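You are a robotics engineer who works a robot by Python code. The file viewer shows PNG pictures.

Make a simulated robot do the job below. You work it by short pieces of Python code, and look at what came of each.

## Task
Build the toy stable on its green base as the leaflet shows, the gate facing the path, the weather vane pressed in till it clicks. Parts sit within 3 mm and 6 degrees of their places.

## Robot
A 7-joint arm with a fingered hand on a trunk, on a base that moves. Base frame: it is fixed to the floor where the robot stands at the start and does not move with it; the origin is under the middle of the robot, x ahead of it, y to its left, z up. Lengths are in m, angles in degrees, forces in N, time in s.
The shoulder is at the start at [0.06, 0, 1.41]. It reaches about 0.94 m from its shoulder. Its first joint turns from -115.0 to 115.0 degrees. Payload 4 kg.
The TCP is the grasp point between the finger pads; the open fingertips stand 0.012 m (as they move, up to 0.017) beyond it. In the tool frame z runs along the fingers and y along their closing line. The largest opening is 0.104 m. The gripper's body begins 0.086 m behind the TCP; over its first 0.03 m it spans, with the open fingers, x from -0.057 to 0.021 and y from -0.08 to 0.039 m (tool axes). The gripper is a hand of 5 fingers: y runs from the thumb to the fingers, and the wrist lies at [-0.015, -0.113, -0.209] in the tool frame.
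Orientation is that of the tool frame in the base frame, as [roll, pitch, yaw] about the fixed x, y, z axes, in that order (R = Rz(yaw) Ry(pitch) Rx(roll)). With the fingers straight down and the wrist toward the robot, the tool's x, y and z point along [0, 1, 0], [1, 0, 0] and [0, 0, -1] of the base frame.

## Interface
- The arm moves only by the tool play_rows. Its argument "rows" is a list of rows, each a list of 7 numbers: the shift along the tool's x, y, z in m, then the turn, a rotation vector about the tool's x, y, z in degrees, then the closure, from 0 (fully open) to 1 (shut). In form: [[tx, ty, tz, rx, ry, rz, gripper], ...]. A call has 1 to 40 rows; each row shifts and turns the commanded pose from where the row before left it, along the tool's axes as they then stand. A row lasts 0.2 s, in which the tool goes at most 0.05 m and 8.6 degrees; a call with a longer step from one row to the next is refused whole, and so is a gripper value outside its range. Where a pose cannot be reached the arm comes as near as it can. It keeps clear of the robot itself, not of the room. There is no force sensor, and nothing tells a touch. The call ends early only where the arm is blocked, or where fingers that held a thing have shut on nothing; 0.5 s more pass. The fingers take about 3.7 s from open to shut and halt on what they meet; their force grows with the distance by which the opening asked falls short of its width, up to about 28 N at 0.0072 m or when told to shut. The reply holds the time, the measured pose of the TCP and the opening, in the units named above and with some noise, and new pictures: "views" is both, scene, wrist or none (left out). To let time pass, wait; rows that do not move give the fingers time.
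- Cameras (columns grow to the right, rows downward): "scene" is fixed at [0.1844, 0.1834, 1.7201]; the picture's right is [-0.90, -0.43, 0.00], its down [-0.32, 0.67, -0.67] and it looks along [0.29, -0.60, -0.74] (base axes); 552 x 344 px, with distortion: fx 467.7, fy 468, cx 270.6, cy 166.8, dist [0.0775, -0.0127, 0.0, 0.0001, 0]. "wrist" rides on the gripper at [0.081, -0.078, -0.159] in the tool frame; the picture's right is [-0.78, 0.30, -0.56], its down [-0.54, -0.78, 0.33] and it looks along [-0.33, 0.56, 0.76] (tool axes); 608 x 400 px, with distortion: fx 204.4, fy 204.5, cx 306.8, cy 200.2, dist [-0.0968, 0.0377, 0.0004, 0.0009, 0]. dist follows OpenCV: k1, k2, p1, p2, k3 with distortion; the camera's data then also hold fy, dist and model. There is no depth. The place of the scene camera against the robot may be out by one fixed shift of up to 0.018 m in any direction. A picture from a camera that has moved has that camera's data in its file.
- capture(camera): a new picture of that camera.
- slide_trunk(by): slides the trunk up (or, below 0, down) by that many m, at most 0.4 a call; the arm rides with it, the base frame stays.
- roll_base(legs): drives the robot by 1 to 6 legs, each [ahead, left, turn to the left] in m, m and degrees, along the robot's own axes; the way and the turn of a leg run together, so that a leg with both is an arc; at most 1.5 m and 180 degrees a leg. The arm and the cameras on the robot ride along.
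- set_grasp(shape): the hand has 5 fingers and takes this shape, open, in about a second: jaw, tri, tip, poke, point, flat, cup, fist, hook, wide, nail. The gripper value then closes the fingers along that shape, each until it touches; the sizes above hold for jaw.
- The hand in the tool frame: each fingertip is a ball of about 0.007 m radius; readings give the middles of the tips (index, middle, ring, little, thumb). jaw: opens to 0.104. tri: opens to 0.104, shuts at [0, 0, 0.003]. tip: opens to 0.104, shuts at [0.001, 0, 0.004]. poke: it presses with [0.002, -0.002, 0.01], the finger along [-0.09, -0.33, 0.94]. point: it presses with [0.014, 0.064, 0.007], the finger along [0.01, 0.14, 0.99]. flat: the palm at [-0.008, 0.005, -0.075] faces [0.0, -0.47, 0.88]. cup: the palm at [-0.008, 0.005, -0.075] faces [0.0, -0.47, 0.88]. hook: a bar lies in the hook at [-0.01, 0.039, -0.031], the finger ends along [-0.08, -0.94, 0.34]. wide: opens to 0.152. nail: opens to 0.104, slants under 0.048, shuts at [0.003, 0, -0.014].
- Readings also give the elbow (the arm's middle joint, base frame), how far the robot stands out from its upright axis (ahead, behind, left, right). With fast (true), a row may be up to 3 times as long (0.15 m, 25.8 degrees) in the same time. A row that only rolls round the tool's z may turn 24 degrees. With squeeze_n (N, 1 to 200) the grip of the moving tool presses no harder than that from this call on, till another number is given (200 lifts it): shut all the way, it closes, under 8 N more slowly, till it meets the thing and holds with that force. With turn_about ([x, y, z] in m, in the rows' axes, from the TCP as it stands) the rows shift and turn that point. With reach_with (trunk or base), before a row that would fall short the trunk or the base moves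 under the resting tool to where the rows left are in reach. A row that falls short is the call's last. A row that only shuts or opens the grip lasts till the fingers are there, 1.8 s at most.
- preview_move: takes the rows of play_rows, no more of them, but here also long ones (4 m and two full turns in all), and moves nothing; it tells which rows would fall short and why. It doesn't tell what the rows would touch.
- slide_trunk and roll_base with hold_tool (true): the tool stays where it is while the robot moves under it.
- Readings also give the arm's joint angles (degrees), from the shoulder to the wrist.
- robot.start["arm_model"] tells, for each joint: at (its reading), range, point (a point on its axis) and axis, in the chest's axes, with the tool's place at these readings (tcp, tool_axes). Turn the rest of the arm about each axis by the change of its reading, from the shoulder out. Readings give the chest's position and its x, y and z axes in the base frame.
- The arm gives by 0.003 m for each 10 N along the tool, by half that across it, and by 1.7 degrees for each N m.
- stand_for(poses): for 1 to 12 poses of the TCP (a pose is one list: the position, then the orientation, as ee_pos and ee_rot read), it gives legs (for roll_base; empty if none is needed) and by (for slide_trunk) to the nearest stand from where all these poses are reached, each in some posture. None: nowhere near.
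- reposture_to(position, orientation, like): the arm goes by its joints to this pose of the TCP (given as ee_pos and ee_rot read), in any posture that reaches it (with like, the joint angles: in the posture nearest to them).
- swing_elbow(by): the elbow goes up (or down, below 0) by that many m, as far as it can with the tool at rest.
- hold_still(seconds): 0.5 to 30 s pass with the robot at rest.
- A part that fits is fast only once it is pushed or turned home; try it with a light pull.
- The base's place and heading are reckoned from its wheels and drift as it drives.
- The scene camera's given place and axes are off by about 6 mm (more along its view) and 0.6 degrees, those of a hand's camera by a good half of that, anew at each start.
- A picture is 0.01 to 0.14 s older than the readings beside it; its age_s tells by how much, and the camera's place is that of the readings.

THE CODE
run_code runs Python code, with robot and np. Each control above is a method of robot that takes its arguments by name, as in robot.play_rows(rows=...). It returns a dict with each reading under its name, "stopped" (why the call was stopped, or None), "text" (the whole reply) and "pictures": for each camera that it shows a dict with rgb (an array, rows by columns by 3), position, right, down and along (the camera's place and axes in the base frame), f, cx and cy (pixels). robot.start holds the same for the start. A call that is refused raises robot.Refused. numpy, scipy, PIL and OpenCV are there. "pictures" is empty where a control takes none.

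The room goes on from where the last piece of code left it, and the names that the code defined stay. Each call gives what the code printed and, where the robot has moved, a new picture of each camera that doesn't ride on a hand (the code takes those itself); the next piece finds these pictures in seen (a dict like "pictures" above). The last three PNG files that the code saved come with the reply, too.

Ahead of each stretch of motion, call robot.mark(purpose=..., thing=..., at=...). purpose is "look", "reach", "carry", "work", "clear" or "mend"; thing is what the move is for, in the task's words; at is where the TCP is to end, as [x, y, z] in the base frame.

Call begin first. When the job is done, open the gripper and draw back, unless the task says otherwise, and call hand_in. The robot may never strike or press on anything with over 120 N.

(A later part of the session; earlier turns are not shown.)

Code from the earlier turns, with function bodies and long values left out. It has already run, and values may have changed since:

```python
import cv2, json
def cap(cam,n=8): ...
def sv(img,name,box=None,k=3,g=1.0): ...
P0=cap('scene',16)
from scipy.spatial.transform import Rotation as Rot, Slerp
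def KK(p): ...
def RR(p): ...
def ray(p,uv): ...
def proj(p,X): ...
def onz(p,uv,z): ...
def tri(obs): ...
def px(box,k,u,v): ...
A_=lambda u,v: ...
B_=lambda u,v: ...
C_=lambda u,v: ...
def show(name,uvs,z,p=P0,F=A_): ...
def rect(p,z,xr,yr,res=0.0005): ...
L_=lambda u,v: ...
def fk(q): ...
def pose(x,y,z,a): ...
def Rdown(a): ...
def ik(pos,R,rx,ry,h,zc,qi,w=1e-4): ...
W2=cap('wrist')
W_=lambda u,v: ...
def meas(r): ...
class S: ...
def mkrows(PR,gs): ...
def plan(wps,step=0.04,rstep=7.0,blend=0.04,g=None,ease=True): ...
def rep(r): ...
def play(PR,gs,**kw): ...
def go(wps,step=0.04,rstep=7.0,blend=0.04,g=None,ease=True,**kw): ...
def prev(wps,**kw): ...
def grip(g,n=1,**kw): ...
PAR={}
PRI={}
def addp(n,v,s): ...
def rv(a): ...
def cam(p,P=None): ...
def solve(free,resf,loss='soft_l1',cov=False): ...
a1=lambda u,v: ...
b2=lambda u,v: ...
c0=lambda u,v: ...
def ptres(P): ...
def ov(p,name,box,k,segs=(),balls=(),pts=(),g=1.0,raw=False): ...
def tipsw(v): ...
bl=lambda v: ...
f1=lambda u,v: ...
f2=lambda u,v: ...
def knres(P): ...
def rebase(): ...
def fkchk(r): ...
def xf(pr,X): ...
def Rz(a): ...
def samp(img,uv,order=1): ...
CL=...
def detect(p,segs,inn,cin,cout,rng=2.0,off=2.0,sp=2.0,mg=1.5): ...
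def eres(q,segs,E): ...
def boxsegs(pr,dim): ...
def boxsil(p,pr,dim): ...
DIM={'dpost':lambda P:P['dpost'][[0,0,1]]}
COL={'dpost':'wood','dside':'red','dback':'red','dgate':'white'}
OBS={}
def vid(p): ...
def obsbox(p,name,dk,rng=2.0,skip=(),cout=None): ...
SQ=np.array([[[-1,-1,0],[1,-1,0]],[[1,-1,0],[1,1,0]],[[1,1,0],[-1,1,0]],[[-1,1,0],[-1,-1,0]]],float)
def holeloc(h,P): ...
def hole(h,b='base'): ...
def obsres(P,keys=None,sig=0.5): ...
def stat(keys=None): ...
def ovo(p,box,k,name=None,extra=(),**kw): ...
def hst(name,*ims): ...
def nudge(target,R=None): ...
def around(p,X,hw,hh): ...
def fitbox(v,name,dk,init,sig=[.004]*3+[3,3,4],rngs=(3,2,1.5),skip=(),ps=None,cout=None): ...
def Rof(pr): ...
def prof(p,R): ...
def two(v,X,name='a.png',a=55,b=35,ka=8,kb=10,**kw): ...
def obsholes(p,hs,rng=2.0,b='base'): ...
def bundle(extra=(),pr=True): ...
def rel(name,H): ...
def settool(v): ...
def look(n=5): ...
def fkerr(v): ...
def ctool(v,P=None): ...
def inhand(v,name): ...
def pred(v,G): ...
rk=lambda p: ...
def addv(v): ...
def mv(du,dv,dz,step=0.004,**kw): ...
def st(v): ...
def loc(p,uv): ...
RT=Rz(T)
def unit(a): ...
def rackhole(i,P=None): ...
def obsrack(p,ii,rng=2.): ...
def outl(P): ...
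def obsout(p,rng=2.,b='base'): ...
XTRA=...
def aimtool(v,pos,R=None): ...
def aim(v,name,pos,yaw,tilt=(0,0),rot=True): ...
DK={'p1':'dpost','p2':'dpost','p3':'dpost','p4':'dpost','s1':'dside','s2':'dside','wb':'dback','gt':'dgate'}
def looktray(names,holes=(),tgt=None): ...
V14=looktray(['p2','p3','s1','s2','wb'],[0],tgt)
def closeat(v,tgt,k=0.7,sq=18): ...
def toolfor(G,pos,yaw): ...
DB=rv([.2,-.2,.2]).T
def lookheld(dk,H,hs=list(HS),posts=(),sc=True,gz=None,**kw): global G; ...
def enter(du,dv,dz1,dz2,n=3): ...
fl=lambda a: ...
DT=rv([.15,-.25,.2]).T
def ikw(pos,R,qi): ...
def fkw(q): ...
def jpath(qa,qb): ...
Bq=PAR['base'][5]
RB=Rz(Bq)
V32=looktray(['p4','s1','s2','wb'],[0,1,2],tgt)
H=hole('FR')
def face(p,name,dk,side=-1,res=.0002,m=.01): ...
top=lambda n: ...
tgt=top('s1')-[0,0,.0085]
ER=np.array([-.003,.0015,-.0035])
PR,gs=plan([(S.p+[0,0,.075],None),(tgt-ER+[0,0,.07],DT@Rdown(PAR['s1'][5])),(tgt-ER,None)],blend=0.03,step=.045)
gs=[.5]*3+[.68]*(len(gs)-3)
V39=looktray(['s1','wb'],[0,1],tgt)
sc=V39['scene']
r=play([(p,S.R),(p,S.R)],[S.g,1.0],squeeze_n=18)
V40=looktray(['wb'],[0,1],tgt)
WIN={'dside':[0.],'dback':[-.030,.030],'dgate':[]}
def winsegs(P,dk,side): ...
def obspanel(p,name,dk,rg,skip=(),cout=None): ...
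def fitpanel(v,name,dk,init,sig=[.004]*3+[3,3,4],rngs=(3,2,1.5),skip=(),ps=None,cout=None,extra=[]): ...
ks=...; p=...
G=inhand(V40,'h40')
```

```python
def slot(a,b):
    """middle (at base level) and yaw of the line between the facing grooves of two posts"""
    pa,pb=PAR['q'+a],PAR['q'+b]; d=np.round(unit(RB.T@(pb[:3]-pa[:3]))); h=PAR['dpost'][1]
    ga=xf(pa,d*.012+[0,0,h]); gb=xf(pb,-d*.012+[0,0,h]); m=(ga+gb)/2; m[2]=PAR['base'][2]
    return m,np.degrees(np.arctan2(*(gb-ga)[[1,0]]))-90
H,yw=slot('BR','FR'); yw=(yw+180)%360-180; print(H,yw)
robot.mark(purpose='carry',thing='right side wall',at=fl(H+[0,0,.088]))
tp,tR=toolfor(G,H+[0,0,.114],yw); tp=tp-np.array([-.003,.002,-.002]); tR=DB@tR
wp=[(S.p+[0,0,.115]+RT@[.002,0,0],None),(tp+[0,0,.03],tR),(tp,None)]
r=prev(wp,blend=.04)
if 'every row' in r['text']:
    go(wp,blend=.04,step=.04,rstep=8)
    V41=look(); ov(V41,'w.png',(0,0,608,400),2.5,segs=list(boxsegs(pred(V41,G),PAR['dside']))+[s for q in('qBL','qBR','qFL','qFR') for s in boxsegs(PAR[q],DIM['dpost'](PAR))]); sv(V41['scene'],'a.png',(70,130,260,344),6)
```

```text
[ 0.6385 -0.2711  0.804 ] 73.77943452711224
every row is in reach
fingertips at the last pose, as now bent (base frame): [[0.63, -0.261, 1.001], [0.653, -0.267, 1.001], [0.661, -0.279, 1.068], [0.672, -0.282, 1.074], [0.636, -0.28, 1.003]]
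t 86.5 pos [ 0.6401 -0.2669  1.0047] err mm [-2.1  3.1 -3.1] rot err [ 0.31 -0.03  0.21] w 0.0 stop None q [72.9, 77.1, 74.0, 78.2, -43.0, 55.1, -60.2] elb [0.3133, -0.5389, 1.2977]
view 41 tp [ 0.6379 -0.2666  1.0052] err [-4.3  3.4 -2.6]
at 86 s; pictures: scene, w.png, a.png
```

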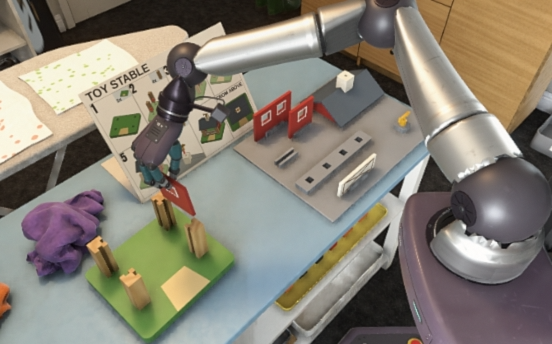

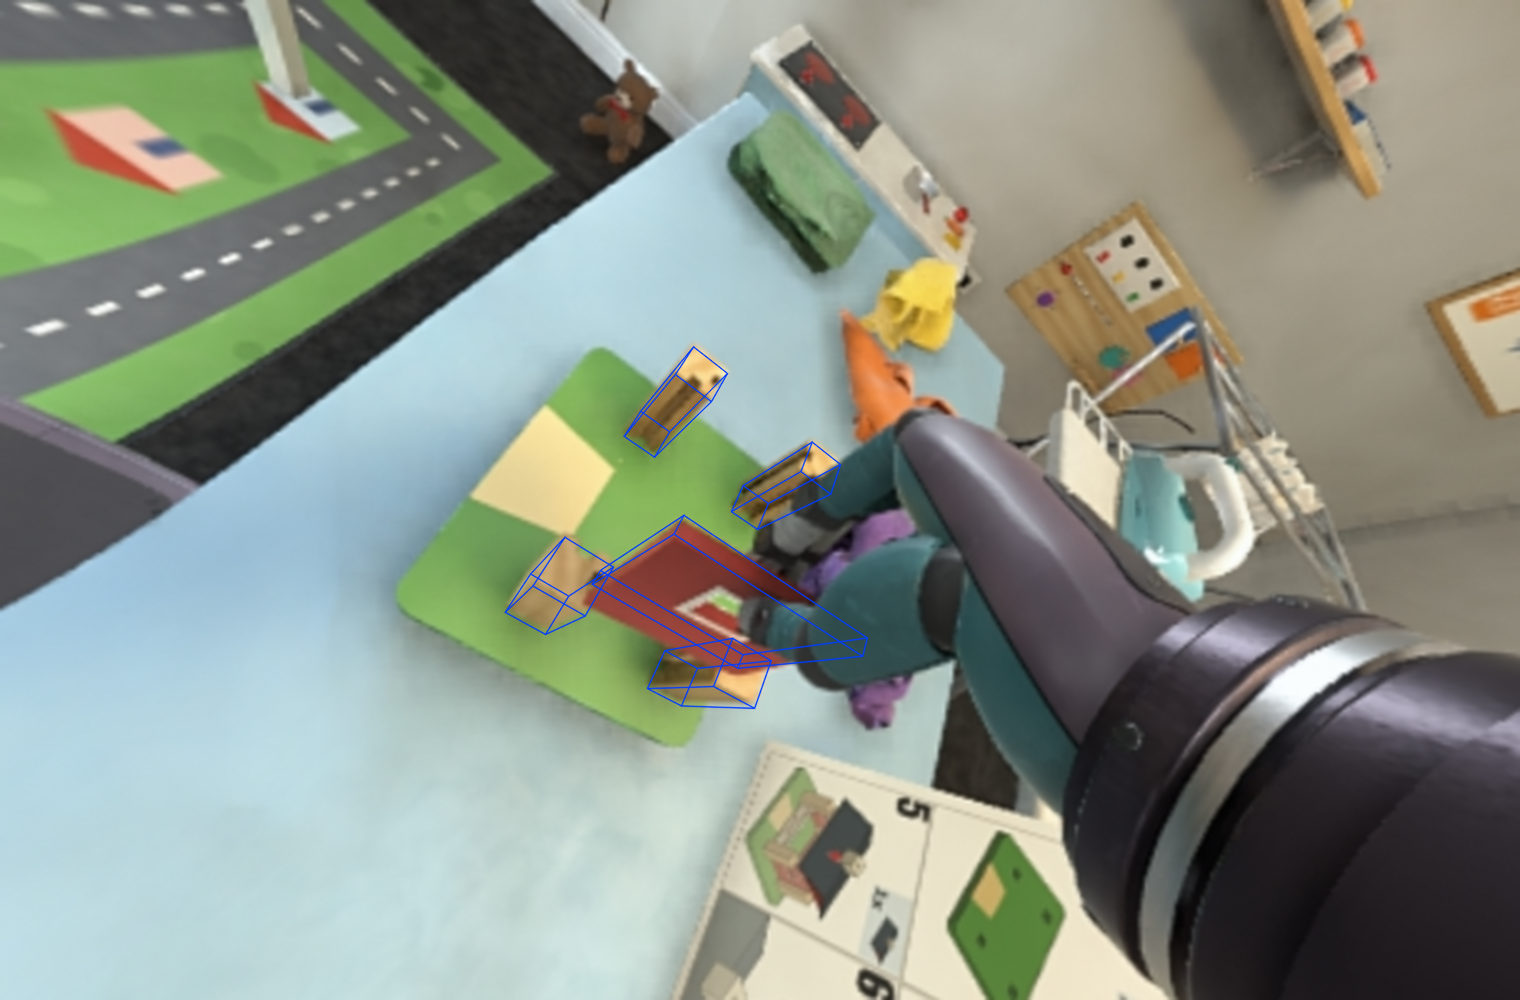

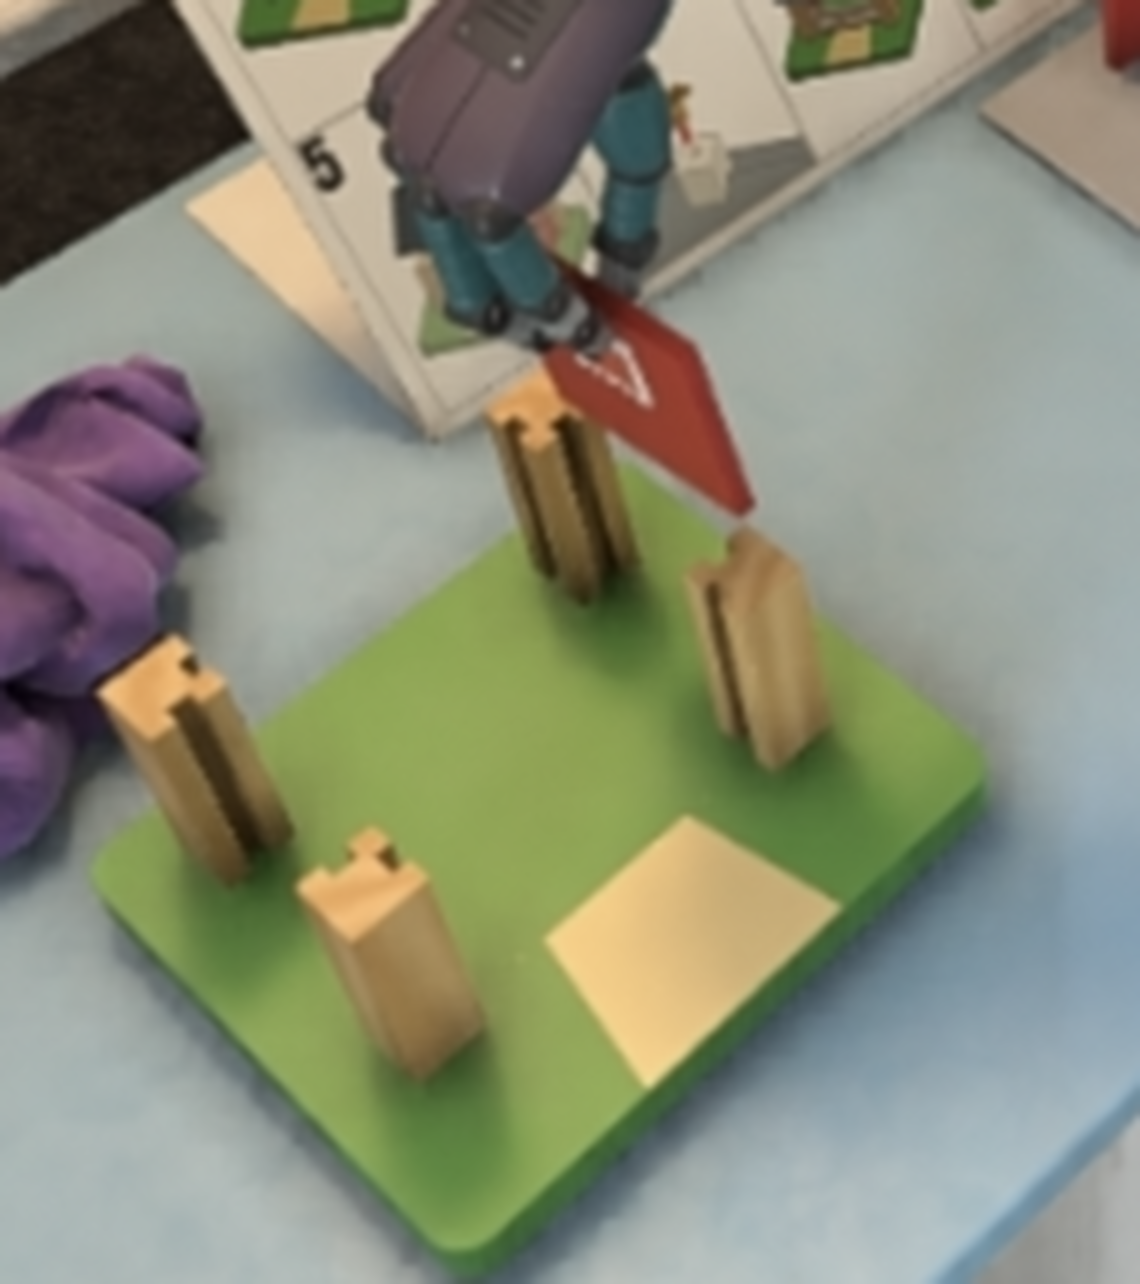

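```python
QS=['BL','FL','BR','FR']
def locate(v,posts=QS):
    for rg in (3,1.5):
        obsout(v,rg)
        for q in posts: obsbox(v,'q'+q,'dpost',rg,cout='clear')
        ks=[k for k in OBS if k[0]==v['id'] and k[1][0]!='h']; solve(['v%d'%v['id']],lambda P:obsres(P,ks))
    return ks
CL['clear']=lambda c:~CL['wood'](c)&~CL['red'](c)
stat(locate(V41)); print(PAR['v41'])
g=(G[0]+[0,-.007,0],Rot.from_euler('x',5,degrees=True).as_matrix()@G[1])
PRI['dside'][1][2]=.002
fitpanel(V41,'h41','dside',pred(V41,g),sig=[.008]*3+[6,6,6],rngs=(5,3,2,1.5),extra=['dside']); print(inhand(V41,'h41'))
two(V41,V41['tp']-[0,0,.07],a=75,b=35,ka=7,kb=8)
```

```text
(41, 'base', 'o') 38 mean -0.18 mad 0.19
(41, 'qBL') 35 mean -0.08 mad 0.17
(41, 'qFL') 54 mean -0.23 mad 0.26
(41, 'qBR') 27 mean -0.01 mad 0.24
(41, 'qFR') 44 mean 0.21 mad 0.24
[ 0.0009 -0.0028 -0.0003  0.0205 -0.0033  0.0894]
h41 [ 0.6355 -0.2801  0.9169 -5.5041  2.0098 77.8006] [0.0002 0.0001 0.0004 0.129  0.2093 0.1591] [array([0.008 , 0.0907, 0.0968])]
(41, 'h41') 73 mean -0.01 mad 0.17
(41, 'h41', 'w') 18 mean -0.20 mad 0.24
(41, 'h41', 'c') 12 mean 0.06 mad 0.13
('s41', 'h41') 50 mean 0.03 mad 0.10
('s41', 'h41', 'w') 14 mean -0.34 mad 0.34
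(array([ 0.0009, -0.009 ,  0.0883]), array([[ 0.0418,  0.999 , -0.0144],
       [ 0.9962, -0.0406,  0.0774],
       [ 0.0767, -0.0176, -0.9969]]))
at 86 s; pictures: a.png
```

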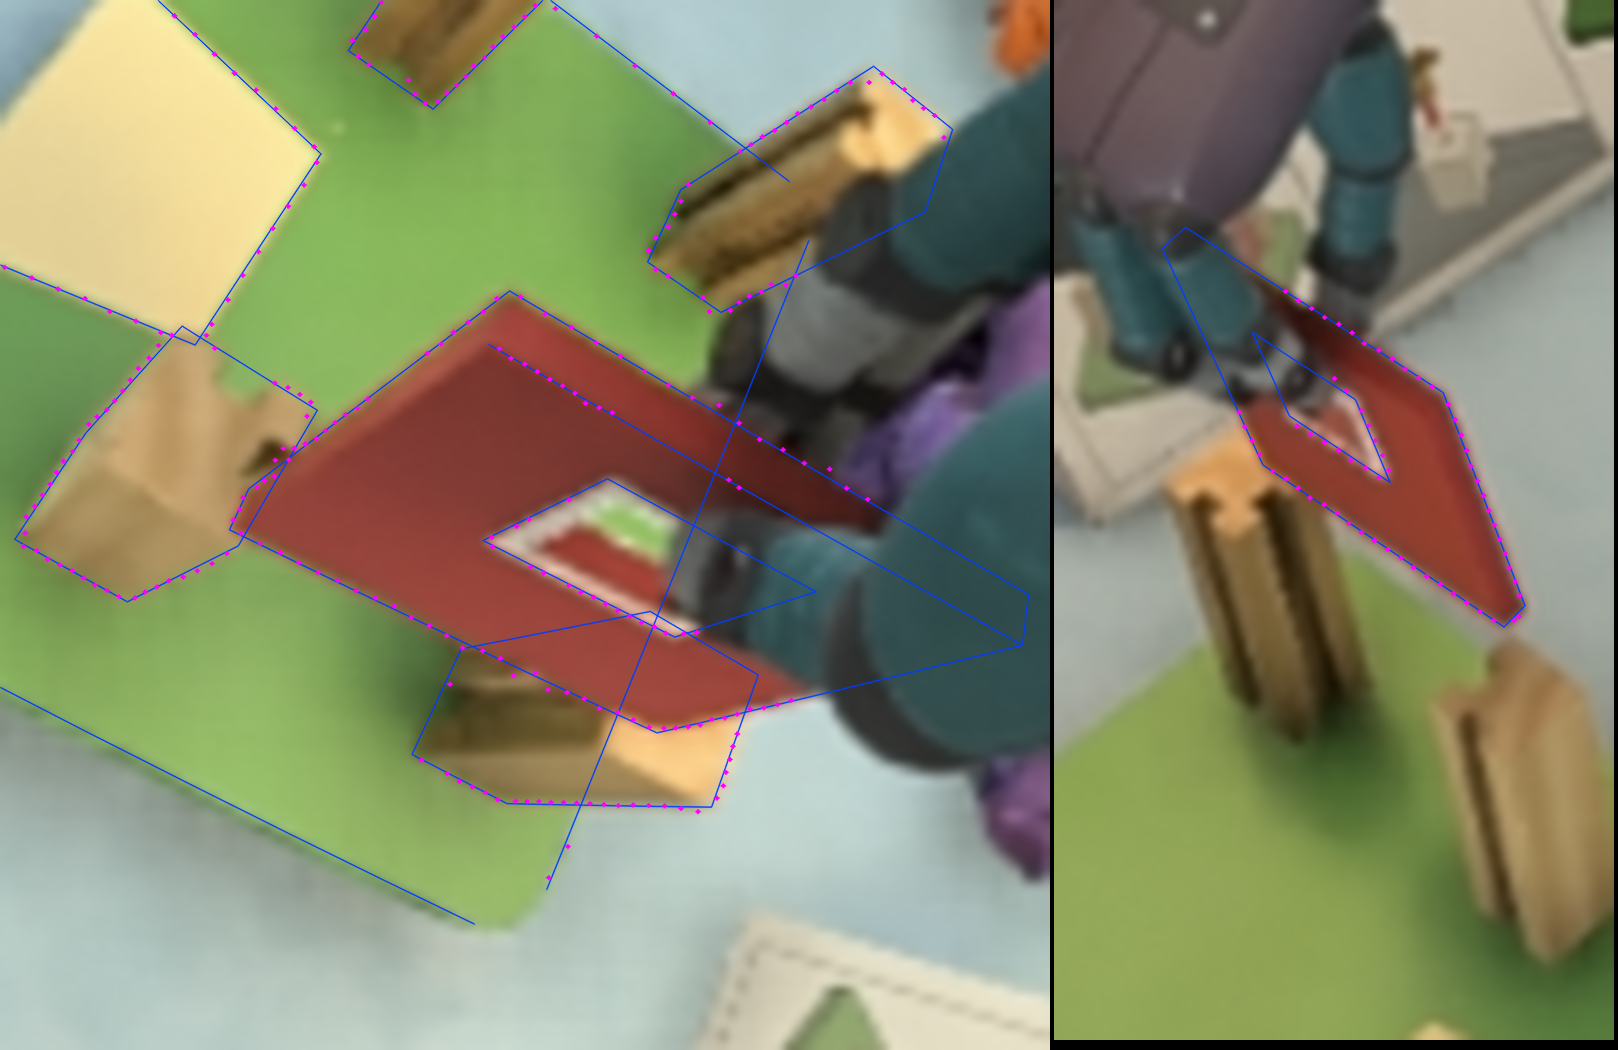

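```python
keep={0,1,2,4,12,13,31,'s0','s4','s13','s31',20,30,34,38,41,'s41','s39',32}
for k in [k for k in OBS if k[0] not in keep or (k[1][0]=='h' and k[1] not in('h4','h41'))]: del OBS[k]
bundle(XTRA+['dwin'],pr=False)
for k in ['sc','wc','base','dbase','dpost','dside','dback','v41']: print(k,PAR[k])
Bq=PAR['base'][5]; RB=Rz(Bq)
for q in QS: rel('q'+q,hole(q))
H,yw=slot('BR','FR'); yw=(yw+180)%360-180
def relp(n,dk,H,yw):
    pr=PAR[n]; d=DIM[dk](PAR); R=Rz(yw)
    e=[R.T@(xf(pr,[0,s*d[1]/2,0])-H)*1e3 for s in(1,0,-1)]
    print('bottom +end',np.round(e[0]-[0,d[1]*500,0],1),'mid',np.round(e[1],1),'-end',np.round(e[2]+[0,d[1]*500,0],1),'top',np.round(R.T@(xf(pr,[0,0,d[2]])-H)*1e3,1),'tilt',np.round(R.T[:2,:2]@pr[3:5],2),'dyaw',round(pr[5]-yw,2))
def lookpanel(dk,H,yw,posts=QS,sc=True,**kw):
    global G
    v=look(); n='h%d'%v['id']; v['h']=n; ks=locate(v,posts); r=obsres(PAR,ks,1); print('loc',len(r),np.median(np.abs(r)).round(2),PAR['v%d'%v['id']])
    fitpanel(v,n,dk,pred(v,G),ps=[v,v['scene']] if sc else [v],**kw); G=inhand(v,n); print('G',G[0],Rot.from_matrix(Rdown(0)@G[1]).as_rotvec(degrees=True)); st(v); relp(n,dk,H,yw); return v
G=inhand(V41,'h41'); relp('h41','dside',H,yw)
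go([aim(V41,'h41',H+[0,0,.105],yw)],step=.004,rstep=3,ease=False)
V42=lookpanel('dside',H,yw); two(V42,V42['tp']-[0,0,.07],a=75,b=35,ka=7,kb=8)
```

```text
time 14.794420957565308
sc [ 0.0056  0.0035 -0.0048  0.0257 -0.3628  0.0703]
wc [-0.0036 -0.0002 -0.0042 -0.5364  0.2502  0.0195]
base [  0.6609  -0.1934   0.8038  -0.0006   0.0231 -16.3967]
dbase [0.11   0.1597 0.017 ]
dpost [0.0294 0.0995]
dside [0.008  0.0908 0.0968]
dback [0.008  0.1407 0.0968]
v41 [ 0.0004 -0.0017  0.0001  0.0056 -0.0159  0.0489]
rel mm (u,v,z) [0.3 0.2 0.6] tilt [ 0.14 -0.05] dyaw 0.39
rel mm (u,v,z) [0.2 0.5 0.4] tilt [0.12 0.03] dyaw 0.23
rel mm (u,v,z) [-0.  -0.4  0.5] tilt [-0.04 -0.02] dyaw 0.35
rel mm (u,v,z) [-0.2 -0.6  0.3] tilt [ 0.01 -0.08] dyaw 1.29
bottom +end [-13.    0.3 113.5] mid [ -9.7   0.4 112.9] -end [ -6.4   0.5 112.3] top [  0.2  -0.1 209.1] tilt [0.29 5.89] dyaw 4.19
t 87.5 pos [ 0.6396 -0.2672  0.9999] err mm [-2.9  2.4 -0.8] rot err [0.03 0.   0.16] w 0.0 stop None q [76.7, 79.6, 74.9, 81.3, -42.0, 49.3, -59.9] elb [0.297, -0.5548, 1.2833]
view 42 tp [ 0.6382 -0.2669  0.9986] err [-4.4  2.7 -2.1]
loc 221 0.22 [ 0.0004 -0.0019  0.0006 -0.1454 -0.0023  0.0865]
h42 [ 0.6363 -0.2705  0.9094  0.1223  0.5304 63.6562] [0.0002 0.0001 0.0002 0.1378 0.1802 0.1571] []
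(42, 'h42') 79 mean -0.10 mad 0.21
(42, 'h42', 'w') 16 mean -0.27 mad 0.31
(42, 'h42', 'c') 8 mean 0.02 mad 0.08
('s42', 'h42') 47 mean 0.01 mad 0.08
('s42', 'h42', 'w') 13 mean -0.35 mad 0.35
G [ 0.0027 -0.0089  0.0893] [ 1.0551  4.3496 -7.4475]
tool rel [  0.    1.5 195.4] cmd rel [  4.1   2.  196.9] diff [-4.1 -0.4 -1.5] [[0.0098, 0.0074, 0.0044], [-0.0103, 0.0043, 0.0039], [0.0036, -0.0104, 0.0025]]
bottom +end [  7.1   0.9 106.1] mid [ -0.7   1.6 105.7] -end [ -8.5   2.2 105.2] top [ -0.6   0.6 202.4] tilt [0.54 0.03] dyaw -9.86
at 87 s; pictures: scene, a.png
```

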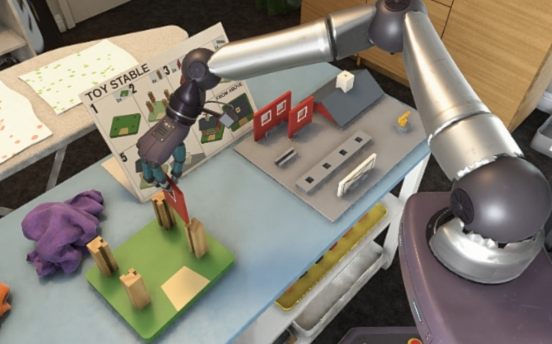

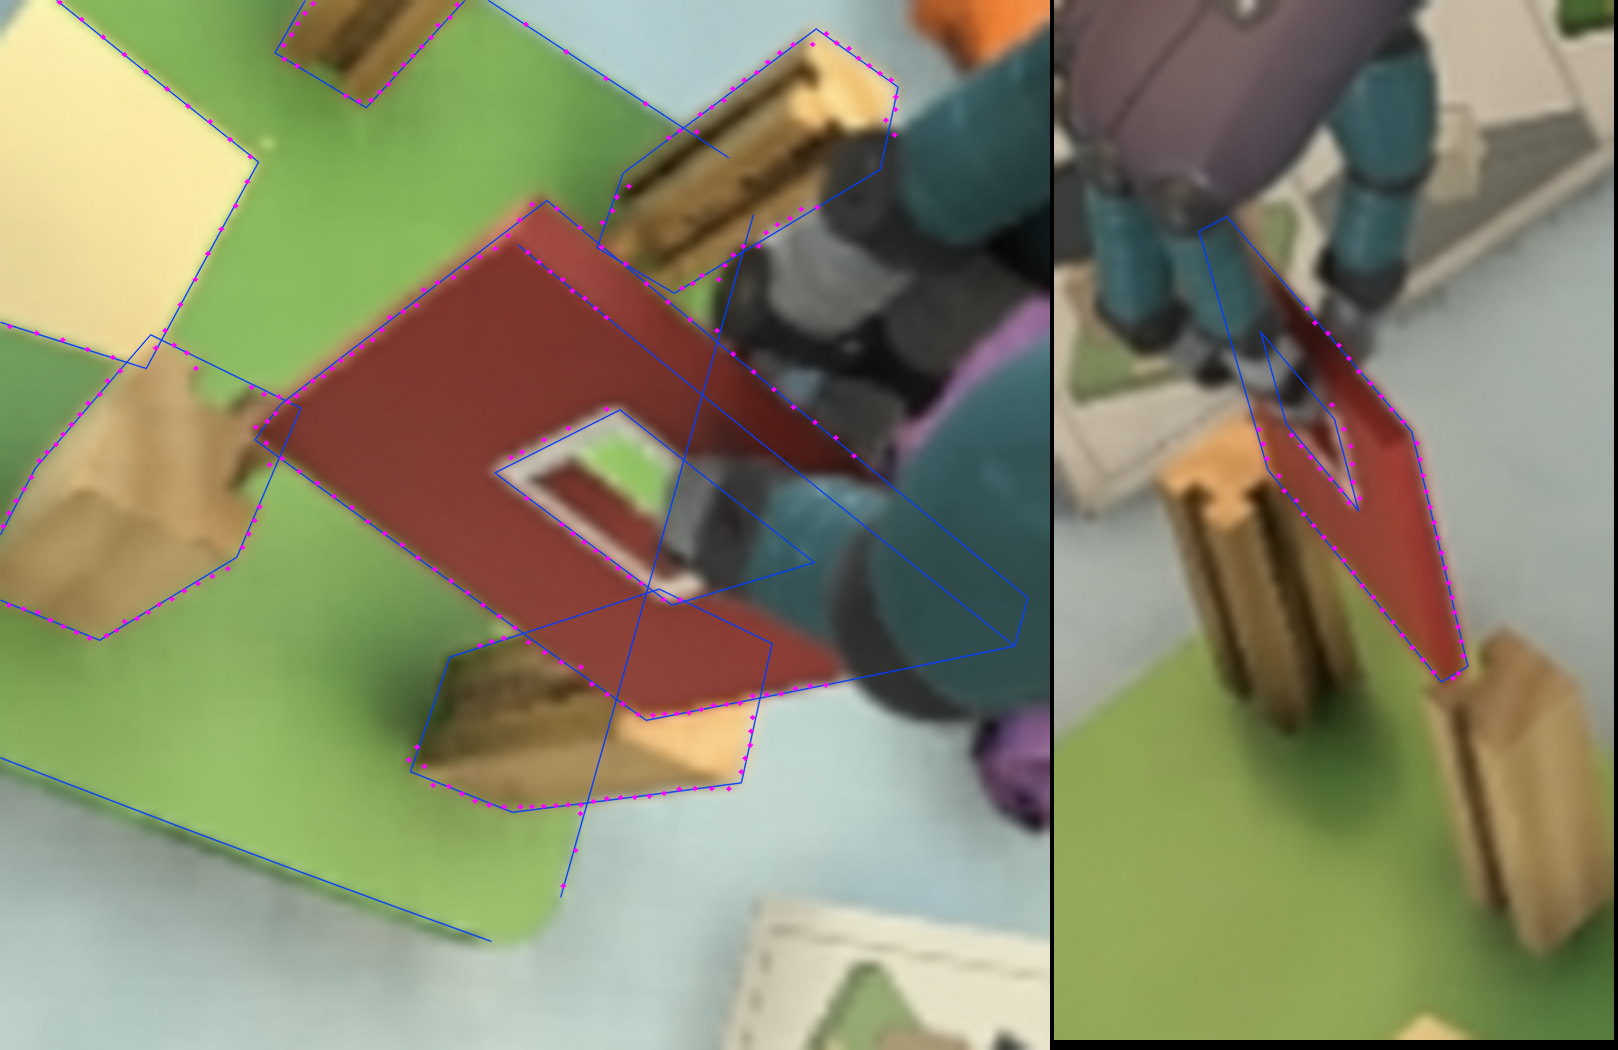

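```python
print(V40['tips'][[0,1,4]].tolist(),V41['tips'][[0,1,4]].tolist())
import io,contextlib
def quiet(f,*a,n=3,**k):
    b=io.StringIO()
    with contextlib.redirect_stdout(b): r=f(*a,**k)
    print('\n'.join(b.getvalue().strip().split('\n')[-n:])); return r
def wait(s=.5): S.r=robot.hold_still(seconds=s); print('t',S.r['time'],S.r['width'])
wait(); V43=quiet(lookpanel,'dside',H,yw,rngs=(5,3,2,1.5))
```

```text
[[0.0097, 0.0049, 0.0042], [-0.0135, 0.0052, 0.0036], [-0.0002, -0.0114, 0.0035]] [[0.0067, 0.0055, 0.005], [-0.0061, 0.0056, 0.0037], [0.0005, -0.011, 0.0035]]
t 88.0 0.0
G [ 0.0025 -0.0092  0.0894] [ 1.9852  4.5916 -4.7717]
tool rel [  0.2   1.8 195.5] cmd rel [  4.1   2.  196.9] diff [-3.9 -0.2 -1.5] [[0.0098, 0.0068, 0.005], [-0.0098, 0.0045, 0.0042], [0.0019, -0.0104, 0.004]]
bottom +end [  5.1   0.8 106.7] mid [ -0.6   1.1 105.6] -end [ -6.4   1.5 104.5] top [ -0.4  -1.2 202.3] tilt [1.39 0.12] dyaw -7.26
at 88 s; pictures: scene
```

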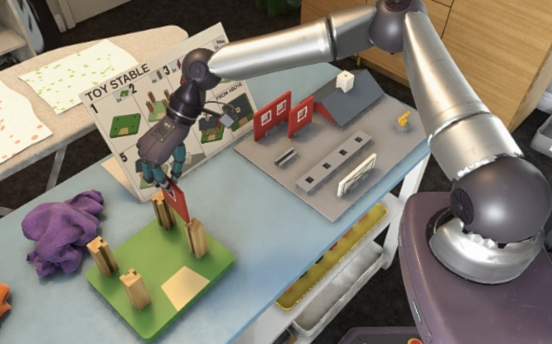

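```python
grip(1.0,squeeze_n=9); V44=quiet(lookpanel,'dside',H,yw,rngs=(5,3,2,1.5))
wait(); V45=quiet(lookpanel,'dside',H,yw,rngs=(5,3,2,1.5))
```

```text
t 88.7 pos [ 0.6397 -0.267   0.9997] err mm [-2.8  2.6 -1. ] rot err [ 0.22 -0.06  0.06] w 0.0002 stop None q [76.8, 79.6, 74.9, 81.3, -42.0, 49.2, -60.0] elb [0.297, -0.5548, 1.2833]
G [ 0.005  -0.0099  0.0887] [2.5091 4.7966 1.3748]
tool rel [  0.2   1.7 195.5] cmd rel [  4.1   2.  196.9] diff [-3.9 -0.3 -1.4] [[0.0085, 0.005, 0.0039], [-0.0083, 0.006, 0.0036], [0.0014, -0.0114, 0.0027]]
bottom +end [ -0.5   3.7 107.6] mid [ -1.4   3.7 106.3] -end [ -2.2   3.7 105. ] top [ -0.6   0.8 203. ] tilt [1.69 0.44] dyaw -1.07
t 89.2 0.0
G [ 0.0052 -0.0108  0.0892] [3.6175 5.3819 3.378 ]
tool rel [  0.1   1.7 195.6] cmd rel [  4.1   2.  196.9] diff [-4.  -0.3 -1.4] [[0.0087, 0.006, 0.0049], [-0.0093, 0.0067, 0.0048], [-0.0006, -0.0114, 0.0025]]
bottom +end [ -2.9   4.  107.9] mid [ -2.2   4.  105.7] -end [ -1.5   4.1 103.5] top [ -0.4  -0.6 202.3] tilt [2.71 1.07] dyaw 0.95
at 89 s; pictures: scene
```

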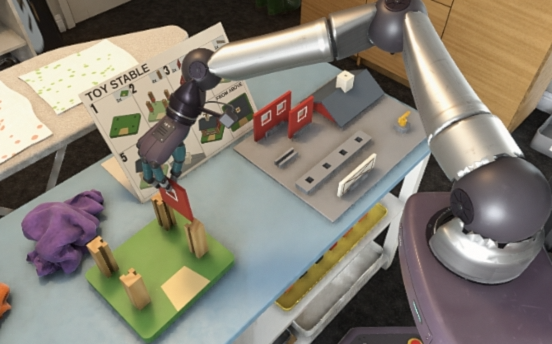

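```python
go([aim(V45,'h45',H+[0,0,.104],yw)],step=.004,rstep=3,ease=False,g=0.965,squeeze_n=200)
V46=quiet(lookpanel,'dside',H,yw,rngs=(5,3,2,1.5))
```

```text
t 90.2 pos [ 0.639  -0.2656  0.9987] err mm [-3.5  3.4 -0.4] rot err [ 0.27 -0.24  0.07] w 0.0037 stop None q [78.5, 79.5, 74.9, 84.6, -43.2, 44.7, -59.9] elb [0.2898, -0.5603, 1.2844]
G [ 0.0041 -0.0113  0.101 ] [ 0.8047 10.8449  2.3354]
tool rel [ -0.9   2.9 194.4] cmd rel [  3.9   2.5 195.4] diff [-4.8  0.4 -1. ] [[0.0087, 0.0091, 0.0053], [-0.0095, 0.0086, 0.0052], [0.0001, -0.0132, 0.0028]]
bottom +end [ 2.7 -1.4 90.5] mid [ 1.6 -1.3 92.7] -end [ 0.6 -1.2 94.9] top [ 10.6   3.2 188.9] tilt [-2.67  5.31] dyaw -1.43
at 90 s; pictures: scene
```

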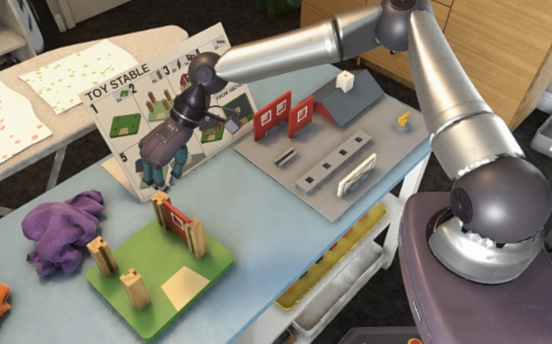

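```python
for k in [k for k in OBS if k[1]=='h46']: del OBS[k]
V46['scene']=cap('scene',8); V46['scene']['id']='s46'
CL['!rw']=lambda c:~CL['wood'](c)&~CL['red'](c)
fitpanel(V46,'wR','dside',[*H,0,0,yw],cout='!rw'); relp('wR','dside',H,yw)
for q in QS:
    fitbox(V46,'t'+q,'dpost',PAR['q'+q],sig=[.001,.001,.001,2,2,3],cout='clear',rngs=(2,1.5)); rel('t'+q,hole(q))
two(V46,H+[0,0,.09],a=75,b=50,ka=6,kb=7)
```

```text
wR [ 0.6384 -0.2699  0.8068  0.6541 -0.1012 73.5722] [0.0012 0.0004 0.0003 0.2928 0.86   0.3311] []
(46, 'wR') 20 mean -0.05 mad 0.10
(46, 'wR', 'w') 13 mean -0.44 mad 0.44
(46, 'wR', 'c') 27 mean 0.01 mad 0.10
('s46', 'wR') 24 mean 0.02 mad 0.16
('s46', 'wR', 'w') 21 mean -0.30 mad 0.30
bottom +end [ 0.5 -0.2  3.1] mid [ 0.5 -0.2  3. ] -end [ 0.5 -0.2  2.9] top [-0.6 -0.4 99.8] tilt [ 0.09 -0.66] dyaw 0.05
tBL [  0.7367  -0.132    0.8047   0.298   -0.1532 -15.5613] [0.0003 0.0003 0.0003 0.2435 0.315  0.7754]
(46, 'tBL') 53 mean 0.03 mad 0.22
('s46', 'tBL') 47 mean 0.00 mad 0.13
rel mm (u,v,z) [0.4 0.4 1. ] tilt [ 0.33 -0.06] dyaw 0.84
tFL [  0.6311  -0.1008   0.8043   0.0128  -0.3243 -15.5555] [0.0002 0.0003 0.0003 0.2413 0.2073 0.5516]
(46, 'tFL') 59 mean -0.04 mad 0.15
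('s46', 'tFL') 47 mean 0.03 mad 0.16
rel mm (u,v,z) [0.3 0.6 0.5] tilt [ 0.1  -0.31] dyaw 0.84
tBR [  0.6909  -0.2859   0.8042   0.2329  -0.1081 -14.9347] [0.0004 0.0002 0.0004 0.2107 0.3328 0.8613]
(46, 'tBR') 44 mean -0.06 mad 0.19
('s46', 'tBR') 30 mean 0.11 mad 0.19
rel mm (u,v,z) [-0.  -0.5  0.4] tilt [ 0.25 -0.04] dyaw 1.46
tFR [  0.5853  -0.255    0.8042  -0.0503   0.2304 -15.6491] [0.0002 0.0002 0.0004 0.1809 0.211  0.7306]
(46, 'tFR') 49 mean 0.07 mad 0.15
('s46', 'tFR') 40 mean 0.03 mad 0.17
rel mm (u,v,z) [-0.1 -0.6  0.4] tilt [-0.11  0.21] dyaw 0.75
at 90 s; pictures: a.png
```

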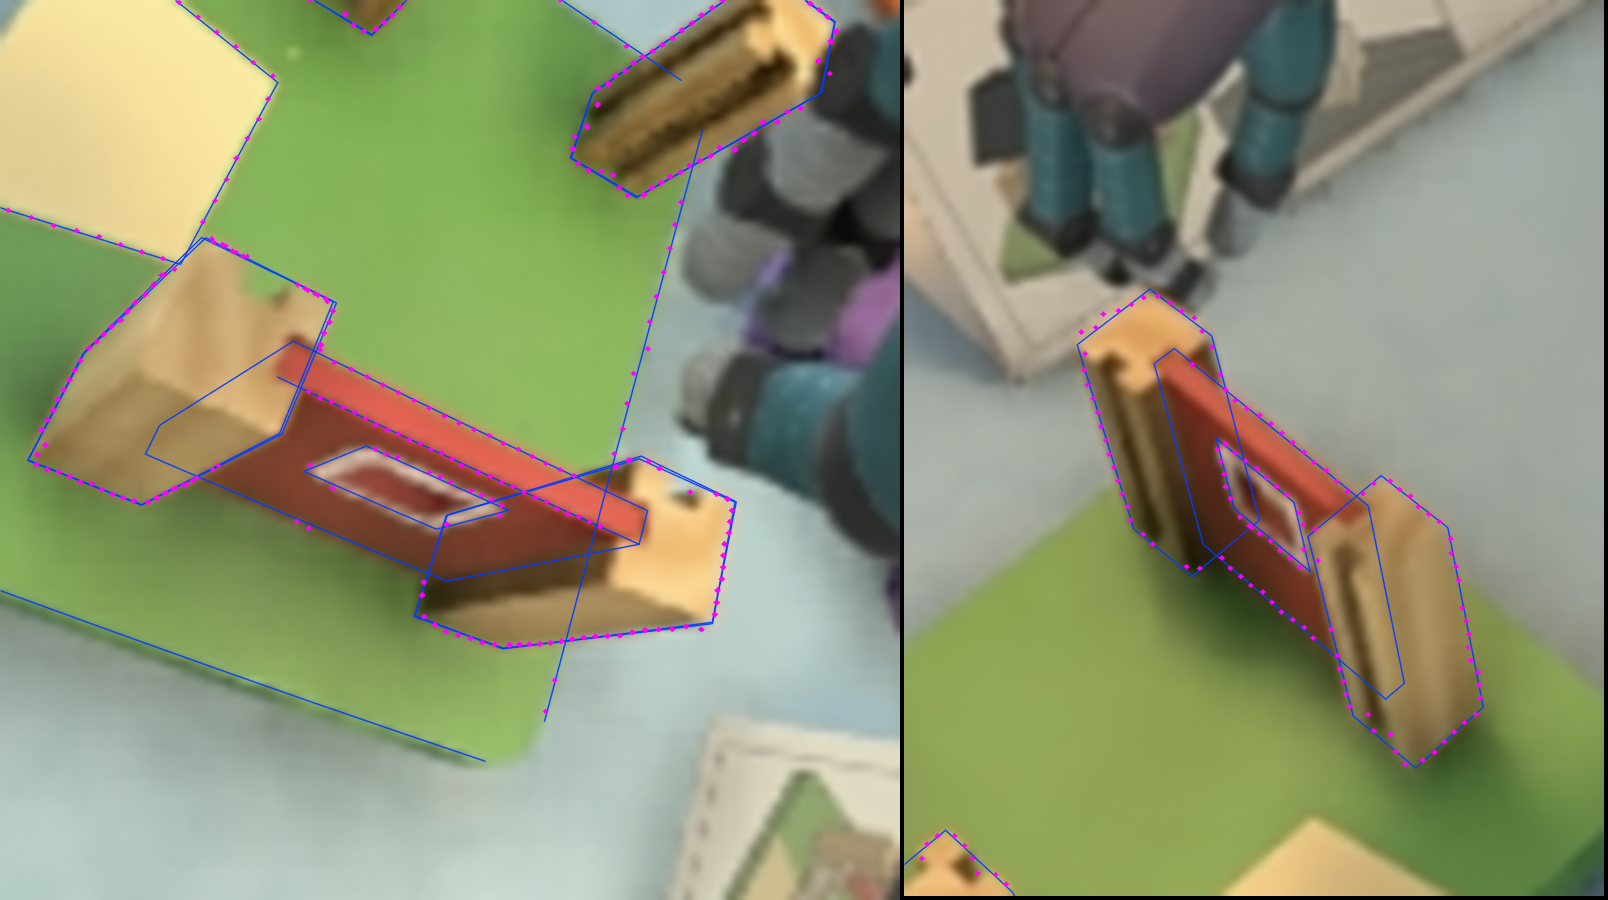

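```python
for k in [k for k in OBS if k[1][0]=='t' or k[0] in (42,43,44,45,'s42','s43','s44','s45')]: del OBS[k]
tgt=top('s2')-[0,0,.0085]; print(tgt,PAR['s2'])
robot.mark(purpose='reach',thing='left side wall',at=fl(tgt))
ER=np.array([-.0035,.0013,-.0015])
wp=[(tgt-ER+[0,0,.075],DT@Rdown(PAR['s2'][5])),(tgt-ER,None)]
r=prev(wp,blend=.03)
if 'every row' in r['text']:
    go(wp,blend=0.03,step=.045,rstep=8,g=.72)
    V47=looktray(['s2','wb'],[0,1,2,3],tgt); print(V47['tips'])
    two(V47,V47['tp']-[0,0,.02],a=70,ka=6,kb=8,balls=bl(V47))
```

```text
[ 0.5392 -0.7251  0.8798] [  0.5389  -0.7246   0.7915   0.2932   0.1873 -18.9815]
every row is in reach
fingertips at the last pose, as now bent (base frame): [[0.552, -0.72, 0.874], [0.546, -0.736, 0.874], [0.527, -0.746, 0.938], [0.521, -0.756, 0.944], [0.53, -0.721, 0.875]]
t 93.7 pos [ 0.5413 -0.726   0.8786] err mm [-1.4  0.4 -2.7] rot err [ 0.28 -0.19  0.28] w 0.0276 stop None q [98.3, 71.8, 35.3, 76.3, -38.2, 10.0, -12.4] elb [0.1837, -0.6064, 1.3292]
view 47 tp [ 0.5415 -0.7249  0.879 ] err [-1.3  1.5 -2.3]
(47, 's2') 29 mean -0.12 mad 0.29
(47, 'wb') 48 mean 0.11 mad 0.14
(47, 'rack') 95 mean -0.25 mad 0.31
tool [ 0.5422 -0.7247  0.8789] rot [ 0.2218  0.26   -0.0117]
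tool-target (u,v,z) mm [ 2.6  1.3 -0.9]
[[ 0.0087  0.0225  0.0033]
 [-0.0087  0.0223  0.0041]
 [-0.0248 -0.007  -0.055 ]
 [-0.0364 -0.0071 -0.0625]
 [-0.0003 -0.0226  0.0024]]
at 94 s; pictures: scene, a.png
```

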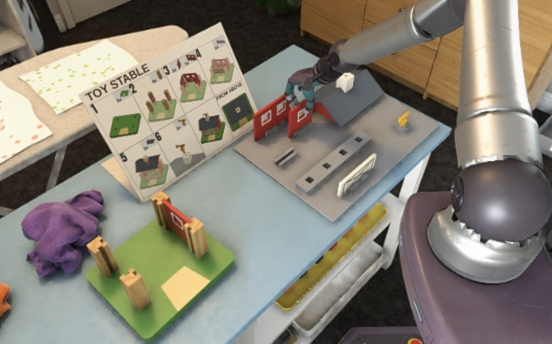

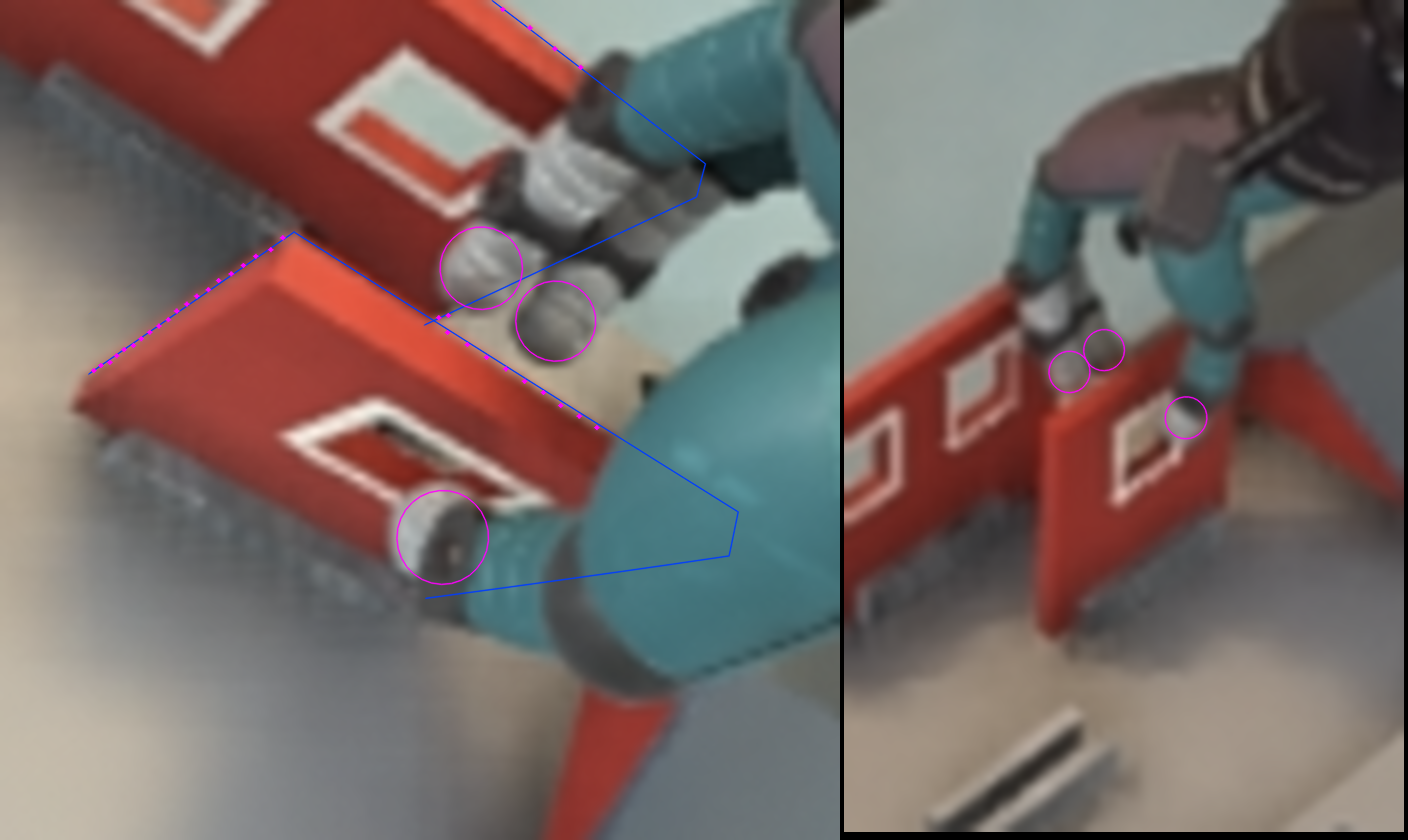

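```python
p=S.p+RT@[-.0018,-.0006,.0003]; r=play([(p,S.R)]*3,[S.g,1.0,1.0],squeeze_n=6); print(r['fingertips'])
V48=looktray(['wb'],[0,1,2,3],tgt)
fitpanel(V48,'h48','dside',PAR['s2'],sig=[.001,.001,.0005,1,3,3],skip=(0,2,4,6)); G=inhand(V48,'h48'); print(G)
two(V48,V48['tp']-[0,0,.02],a=70,ka=6,kb=8,balls=bl(V48))
```

```text
t 95.8 pos [ 0.5398 -0.7253  0.8779] err mm [-1.   1.1 -3.7] rot err [ 0.28 -0.19  0.28] w 0.0004 stop None q [98.5, 71.6, 35.2, 76.7, -38.2, 9.8, -12.5] elb [0.1801, -0.6024, 1.3295]
[[0.0089, 0.0083, 0.0044], [-0.0083, 0.0072, 0.0051], [-0.0256, -0.0072, -0.0613], [-0.0361, -0.0074, -0.0668], [0.0014, -0.0111, 0.0044]]
view 48 tp [ 0.5397 -0.727   0.8788] err [-1.1 -0.7 -2.8]
(48, 'wb') 46 mean 0.10 mad 0.13
(48, 'rack') 102 mean -0.26 mad 0.30
tool [ 0.5398 -0.7246  0.8791] rot [ 0.1025  0.1441 -0.0113]
tool-target (u,v,z) mm [ 0.4  0.7 -0.7]
h48 [  0.5382  -0.7239   0.792    0.2867   0.0358 -20.7696] [0.0002 0.0004 0.0004 0.247  0.2064 0.2405] []
(48, 'h48') 42 mean 0.07 mad 0.15
(48, 'h48', 'w') 28 mean -0.06 mad 0.25
(48, 'h48', 'c') 21 mean -0.11 mad 0.12
('s48', 'h48') 19 mean 0.07 mad 0.19
('s48', 'h48', 'w') 18 mean -0.14 mad 0.20
(array([-0.    , -0.0015,  0.0872]), array([[-0.0324,  0.9995, -0.0037],
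       [ 0.9995,  0.0324, -0.0007],
       [-0.0006, -0.0037, -1.    ]]))
at 96 s; pictures: scene, a.png
```

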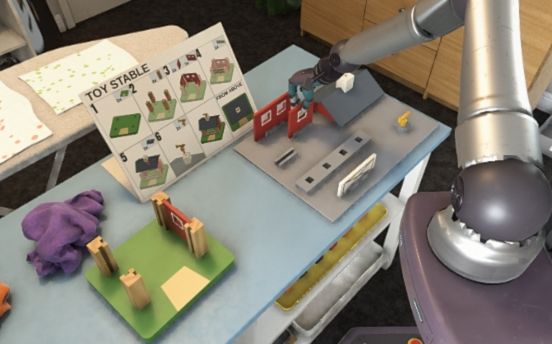

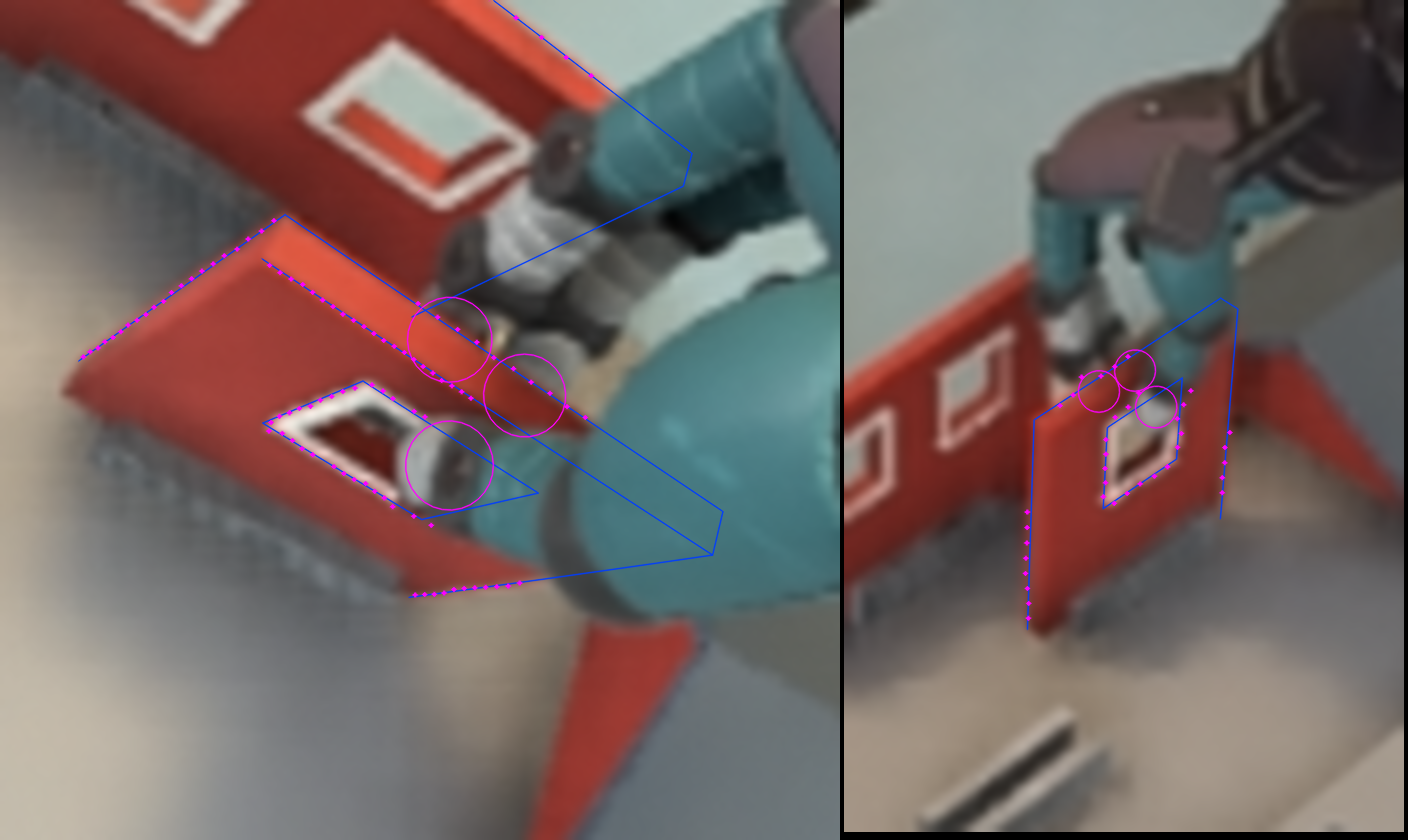

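```python
H,yw=slot('BL','FL'); yw=(yw+180)%360-180; print(H,yw)
robot.mark(purpose='carry',thing='left side wall',at=fl(H+[0,0,.09]))
tp,tR=toolfor(G,H+[0,0,.116],yw); tp=tp-np.array([-.004,.002,-.002]); tR=DB@tR
wp=[(np.r_[S.p[:2],1.04],None),(np.r_[tp[:2],1.035],tR),(tp,None)]
r=prev(wp,blend=.035)
if 'every row' in r['text']:
    go(wp,blend=.035,step=.04,rstep=8)
    V49=lookpanel('dside',H,yw,rngs=(6,4,2,1.5),sig=[.008]*3+[6,6,6]); two(V49,V49['tp']-[0,0,.07],a=75,b=35,ka=7,kb=8)
```

```text
[ 0.6837 -0.1167  0.8038] 73.27096721356111
every row is in reach
fingertips at the last pose, as now bent (base frame): [[0.677, -0.105, 1.004], [0.694, -0.11, 1.003], [0.706, -0.128, 1.069], [0.717, -0.131, 1.075], [0.68, -0.125, 1.004]]
t 100.5 pos [ 0.6866 -0.1166  1.0103] err mm [-1.2  0.5  1.3] rot err [ 0.53 -0.28  0.07] w 0.0004 stop None q [51.9, 77.1, 70.4, 66.9, -41.8, 50.0, -51.1] elb [0.3886, -0.4336, 1.2971]
view 49 tp [ 0.6856 -0.1154  1.0103] err [-2.2  1.8  1.3]
loc 231 0.18 [-0.0008 -0.0017  0.0002 -0.0762 -0.0705  0.025 ]
h49 [ 0.6873 -0.1152  0.9229  3.4843  0.4587 70.0066] [0.0003 0.0001 0.0002 0.1396 0.2644 0.1453] []
(49, 'h49') 67 mean -0.14 mad 0.23
(49, 'h49', 'w') 14 mean -0.28 mad 0.28
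(49, 'h49', 'c') 16 mean 0.16 mad 0.16
('s49', 'h49') 57 mean 0.03 mad 0.25
('s49', 'h49', 'w') 12 mean -0.64 mad 0.64
G [-0.0015  0.0022  0.0876] [ 1.7866 -2.989  -4.9842]
tool rel [  1.1  -0.  206.7] cmd rel [  4.    0.8 205.2] diff [-2.9 -0.8  1.5] [[0.0089, 0.0083, 0.0044], [-0.008, 0.0062, 0.0047], [0.0014, -0.0111, 0.0044]]
bottom +end [  5.   -3.1 120.4] mid [  2.5  -3.  119.1] -end [ -0.1  -2.9 117.8] top [ -2.9  -5.5 215.7] tilt [ 1.44 -3.2 ] dyaw -3.26
at 101 s; pictures: scene, a.png
```

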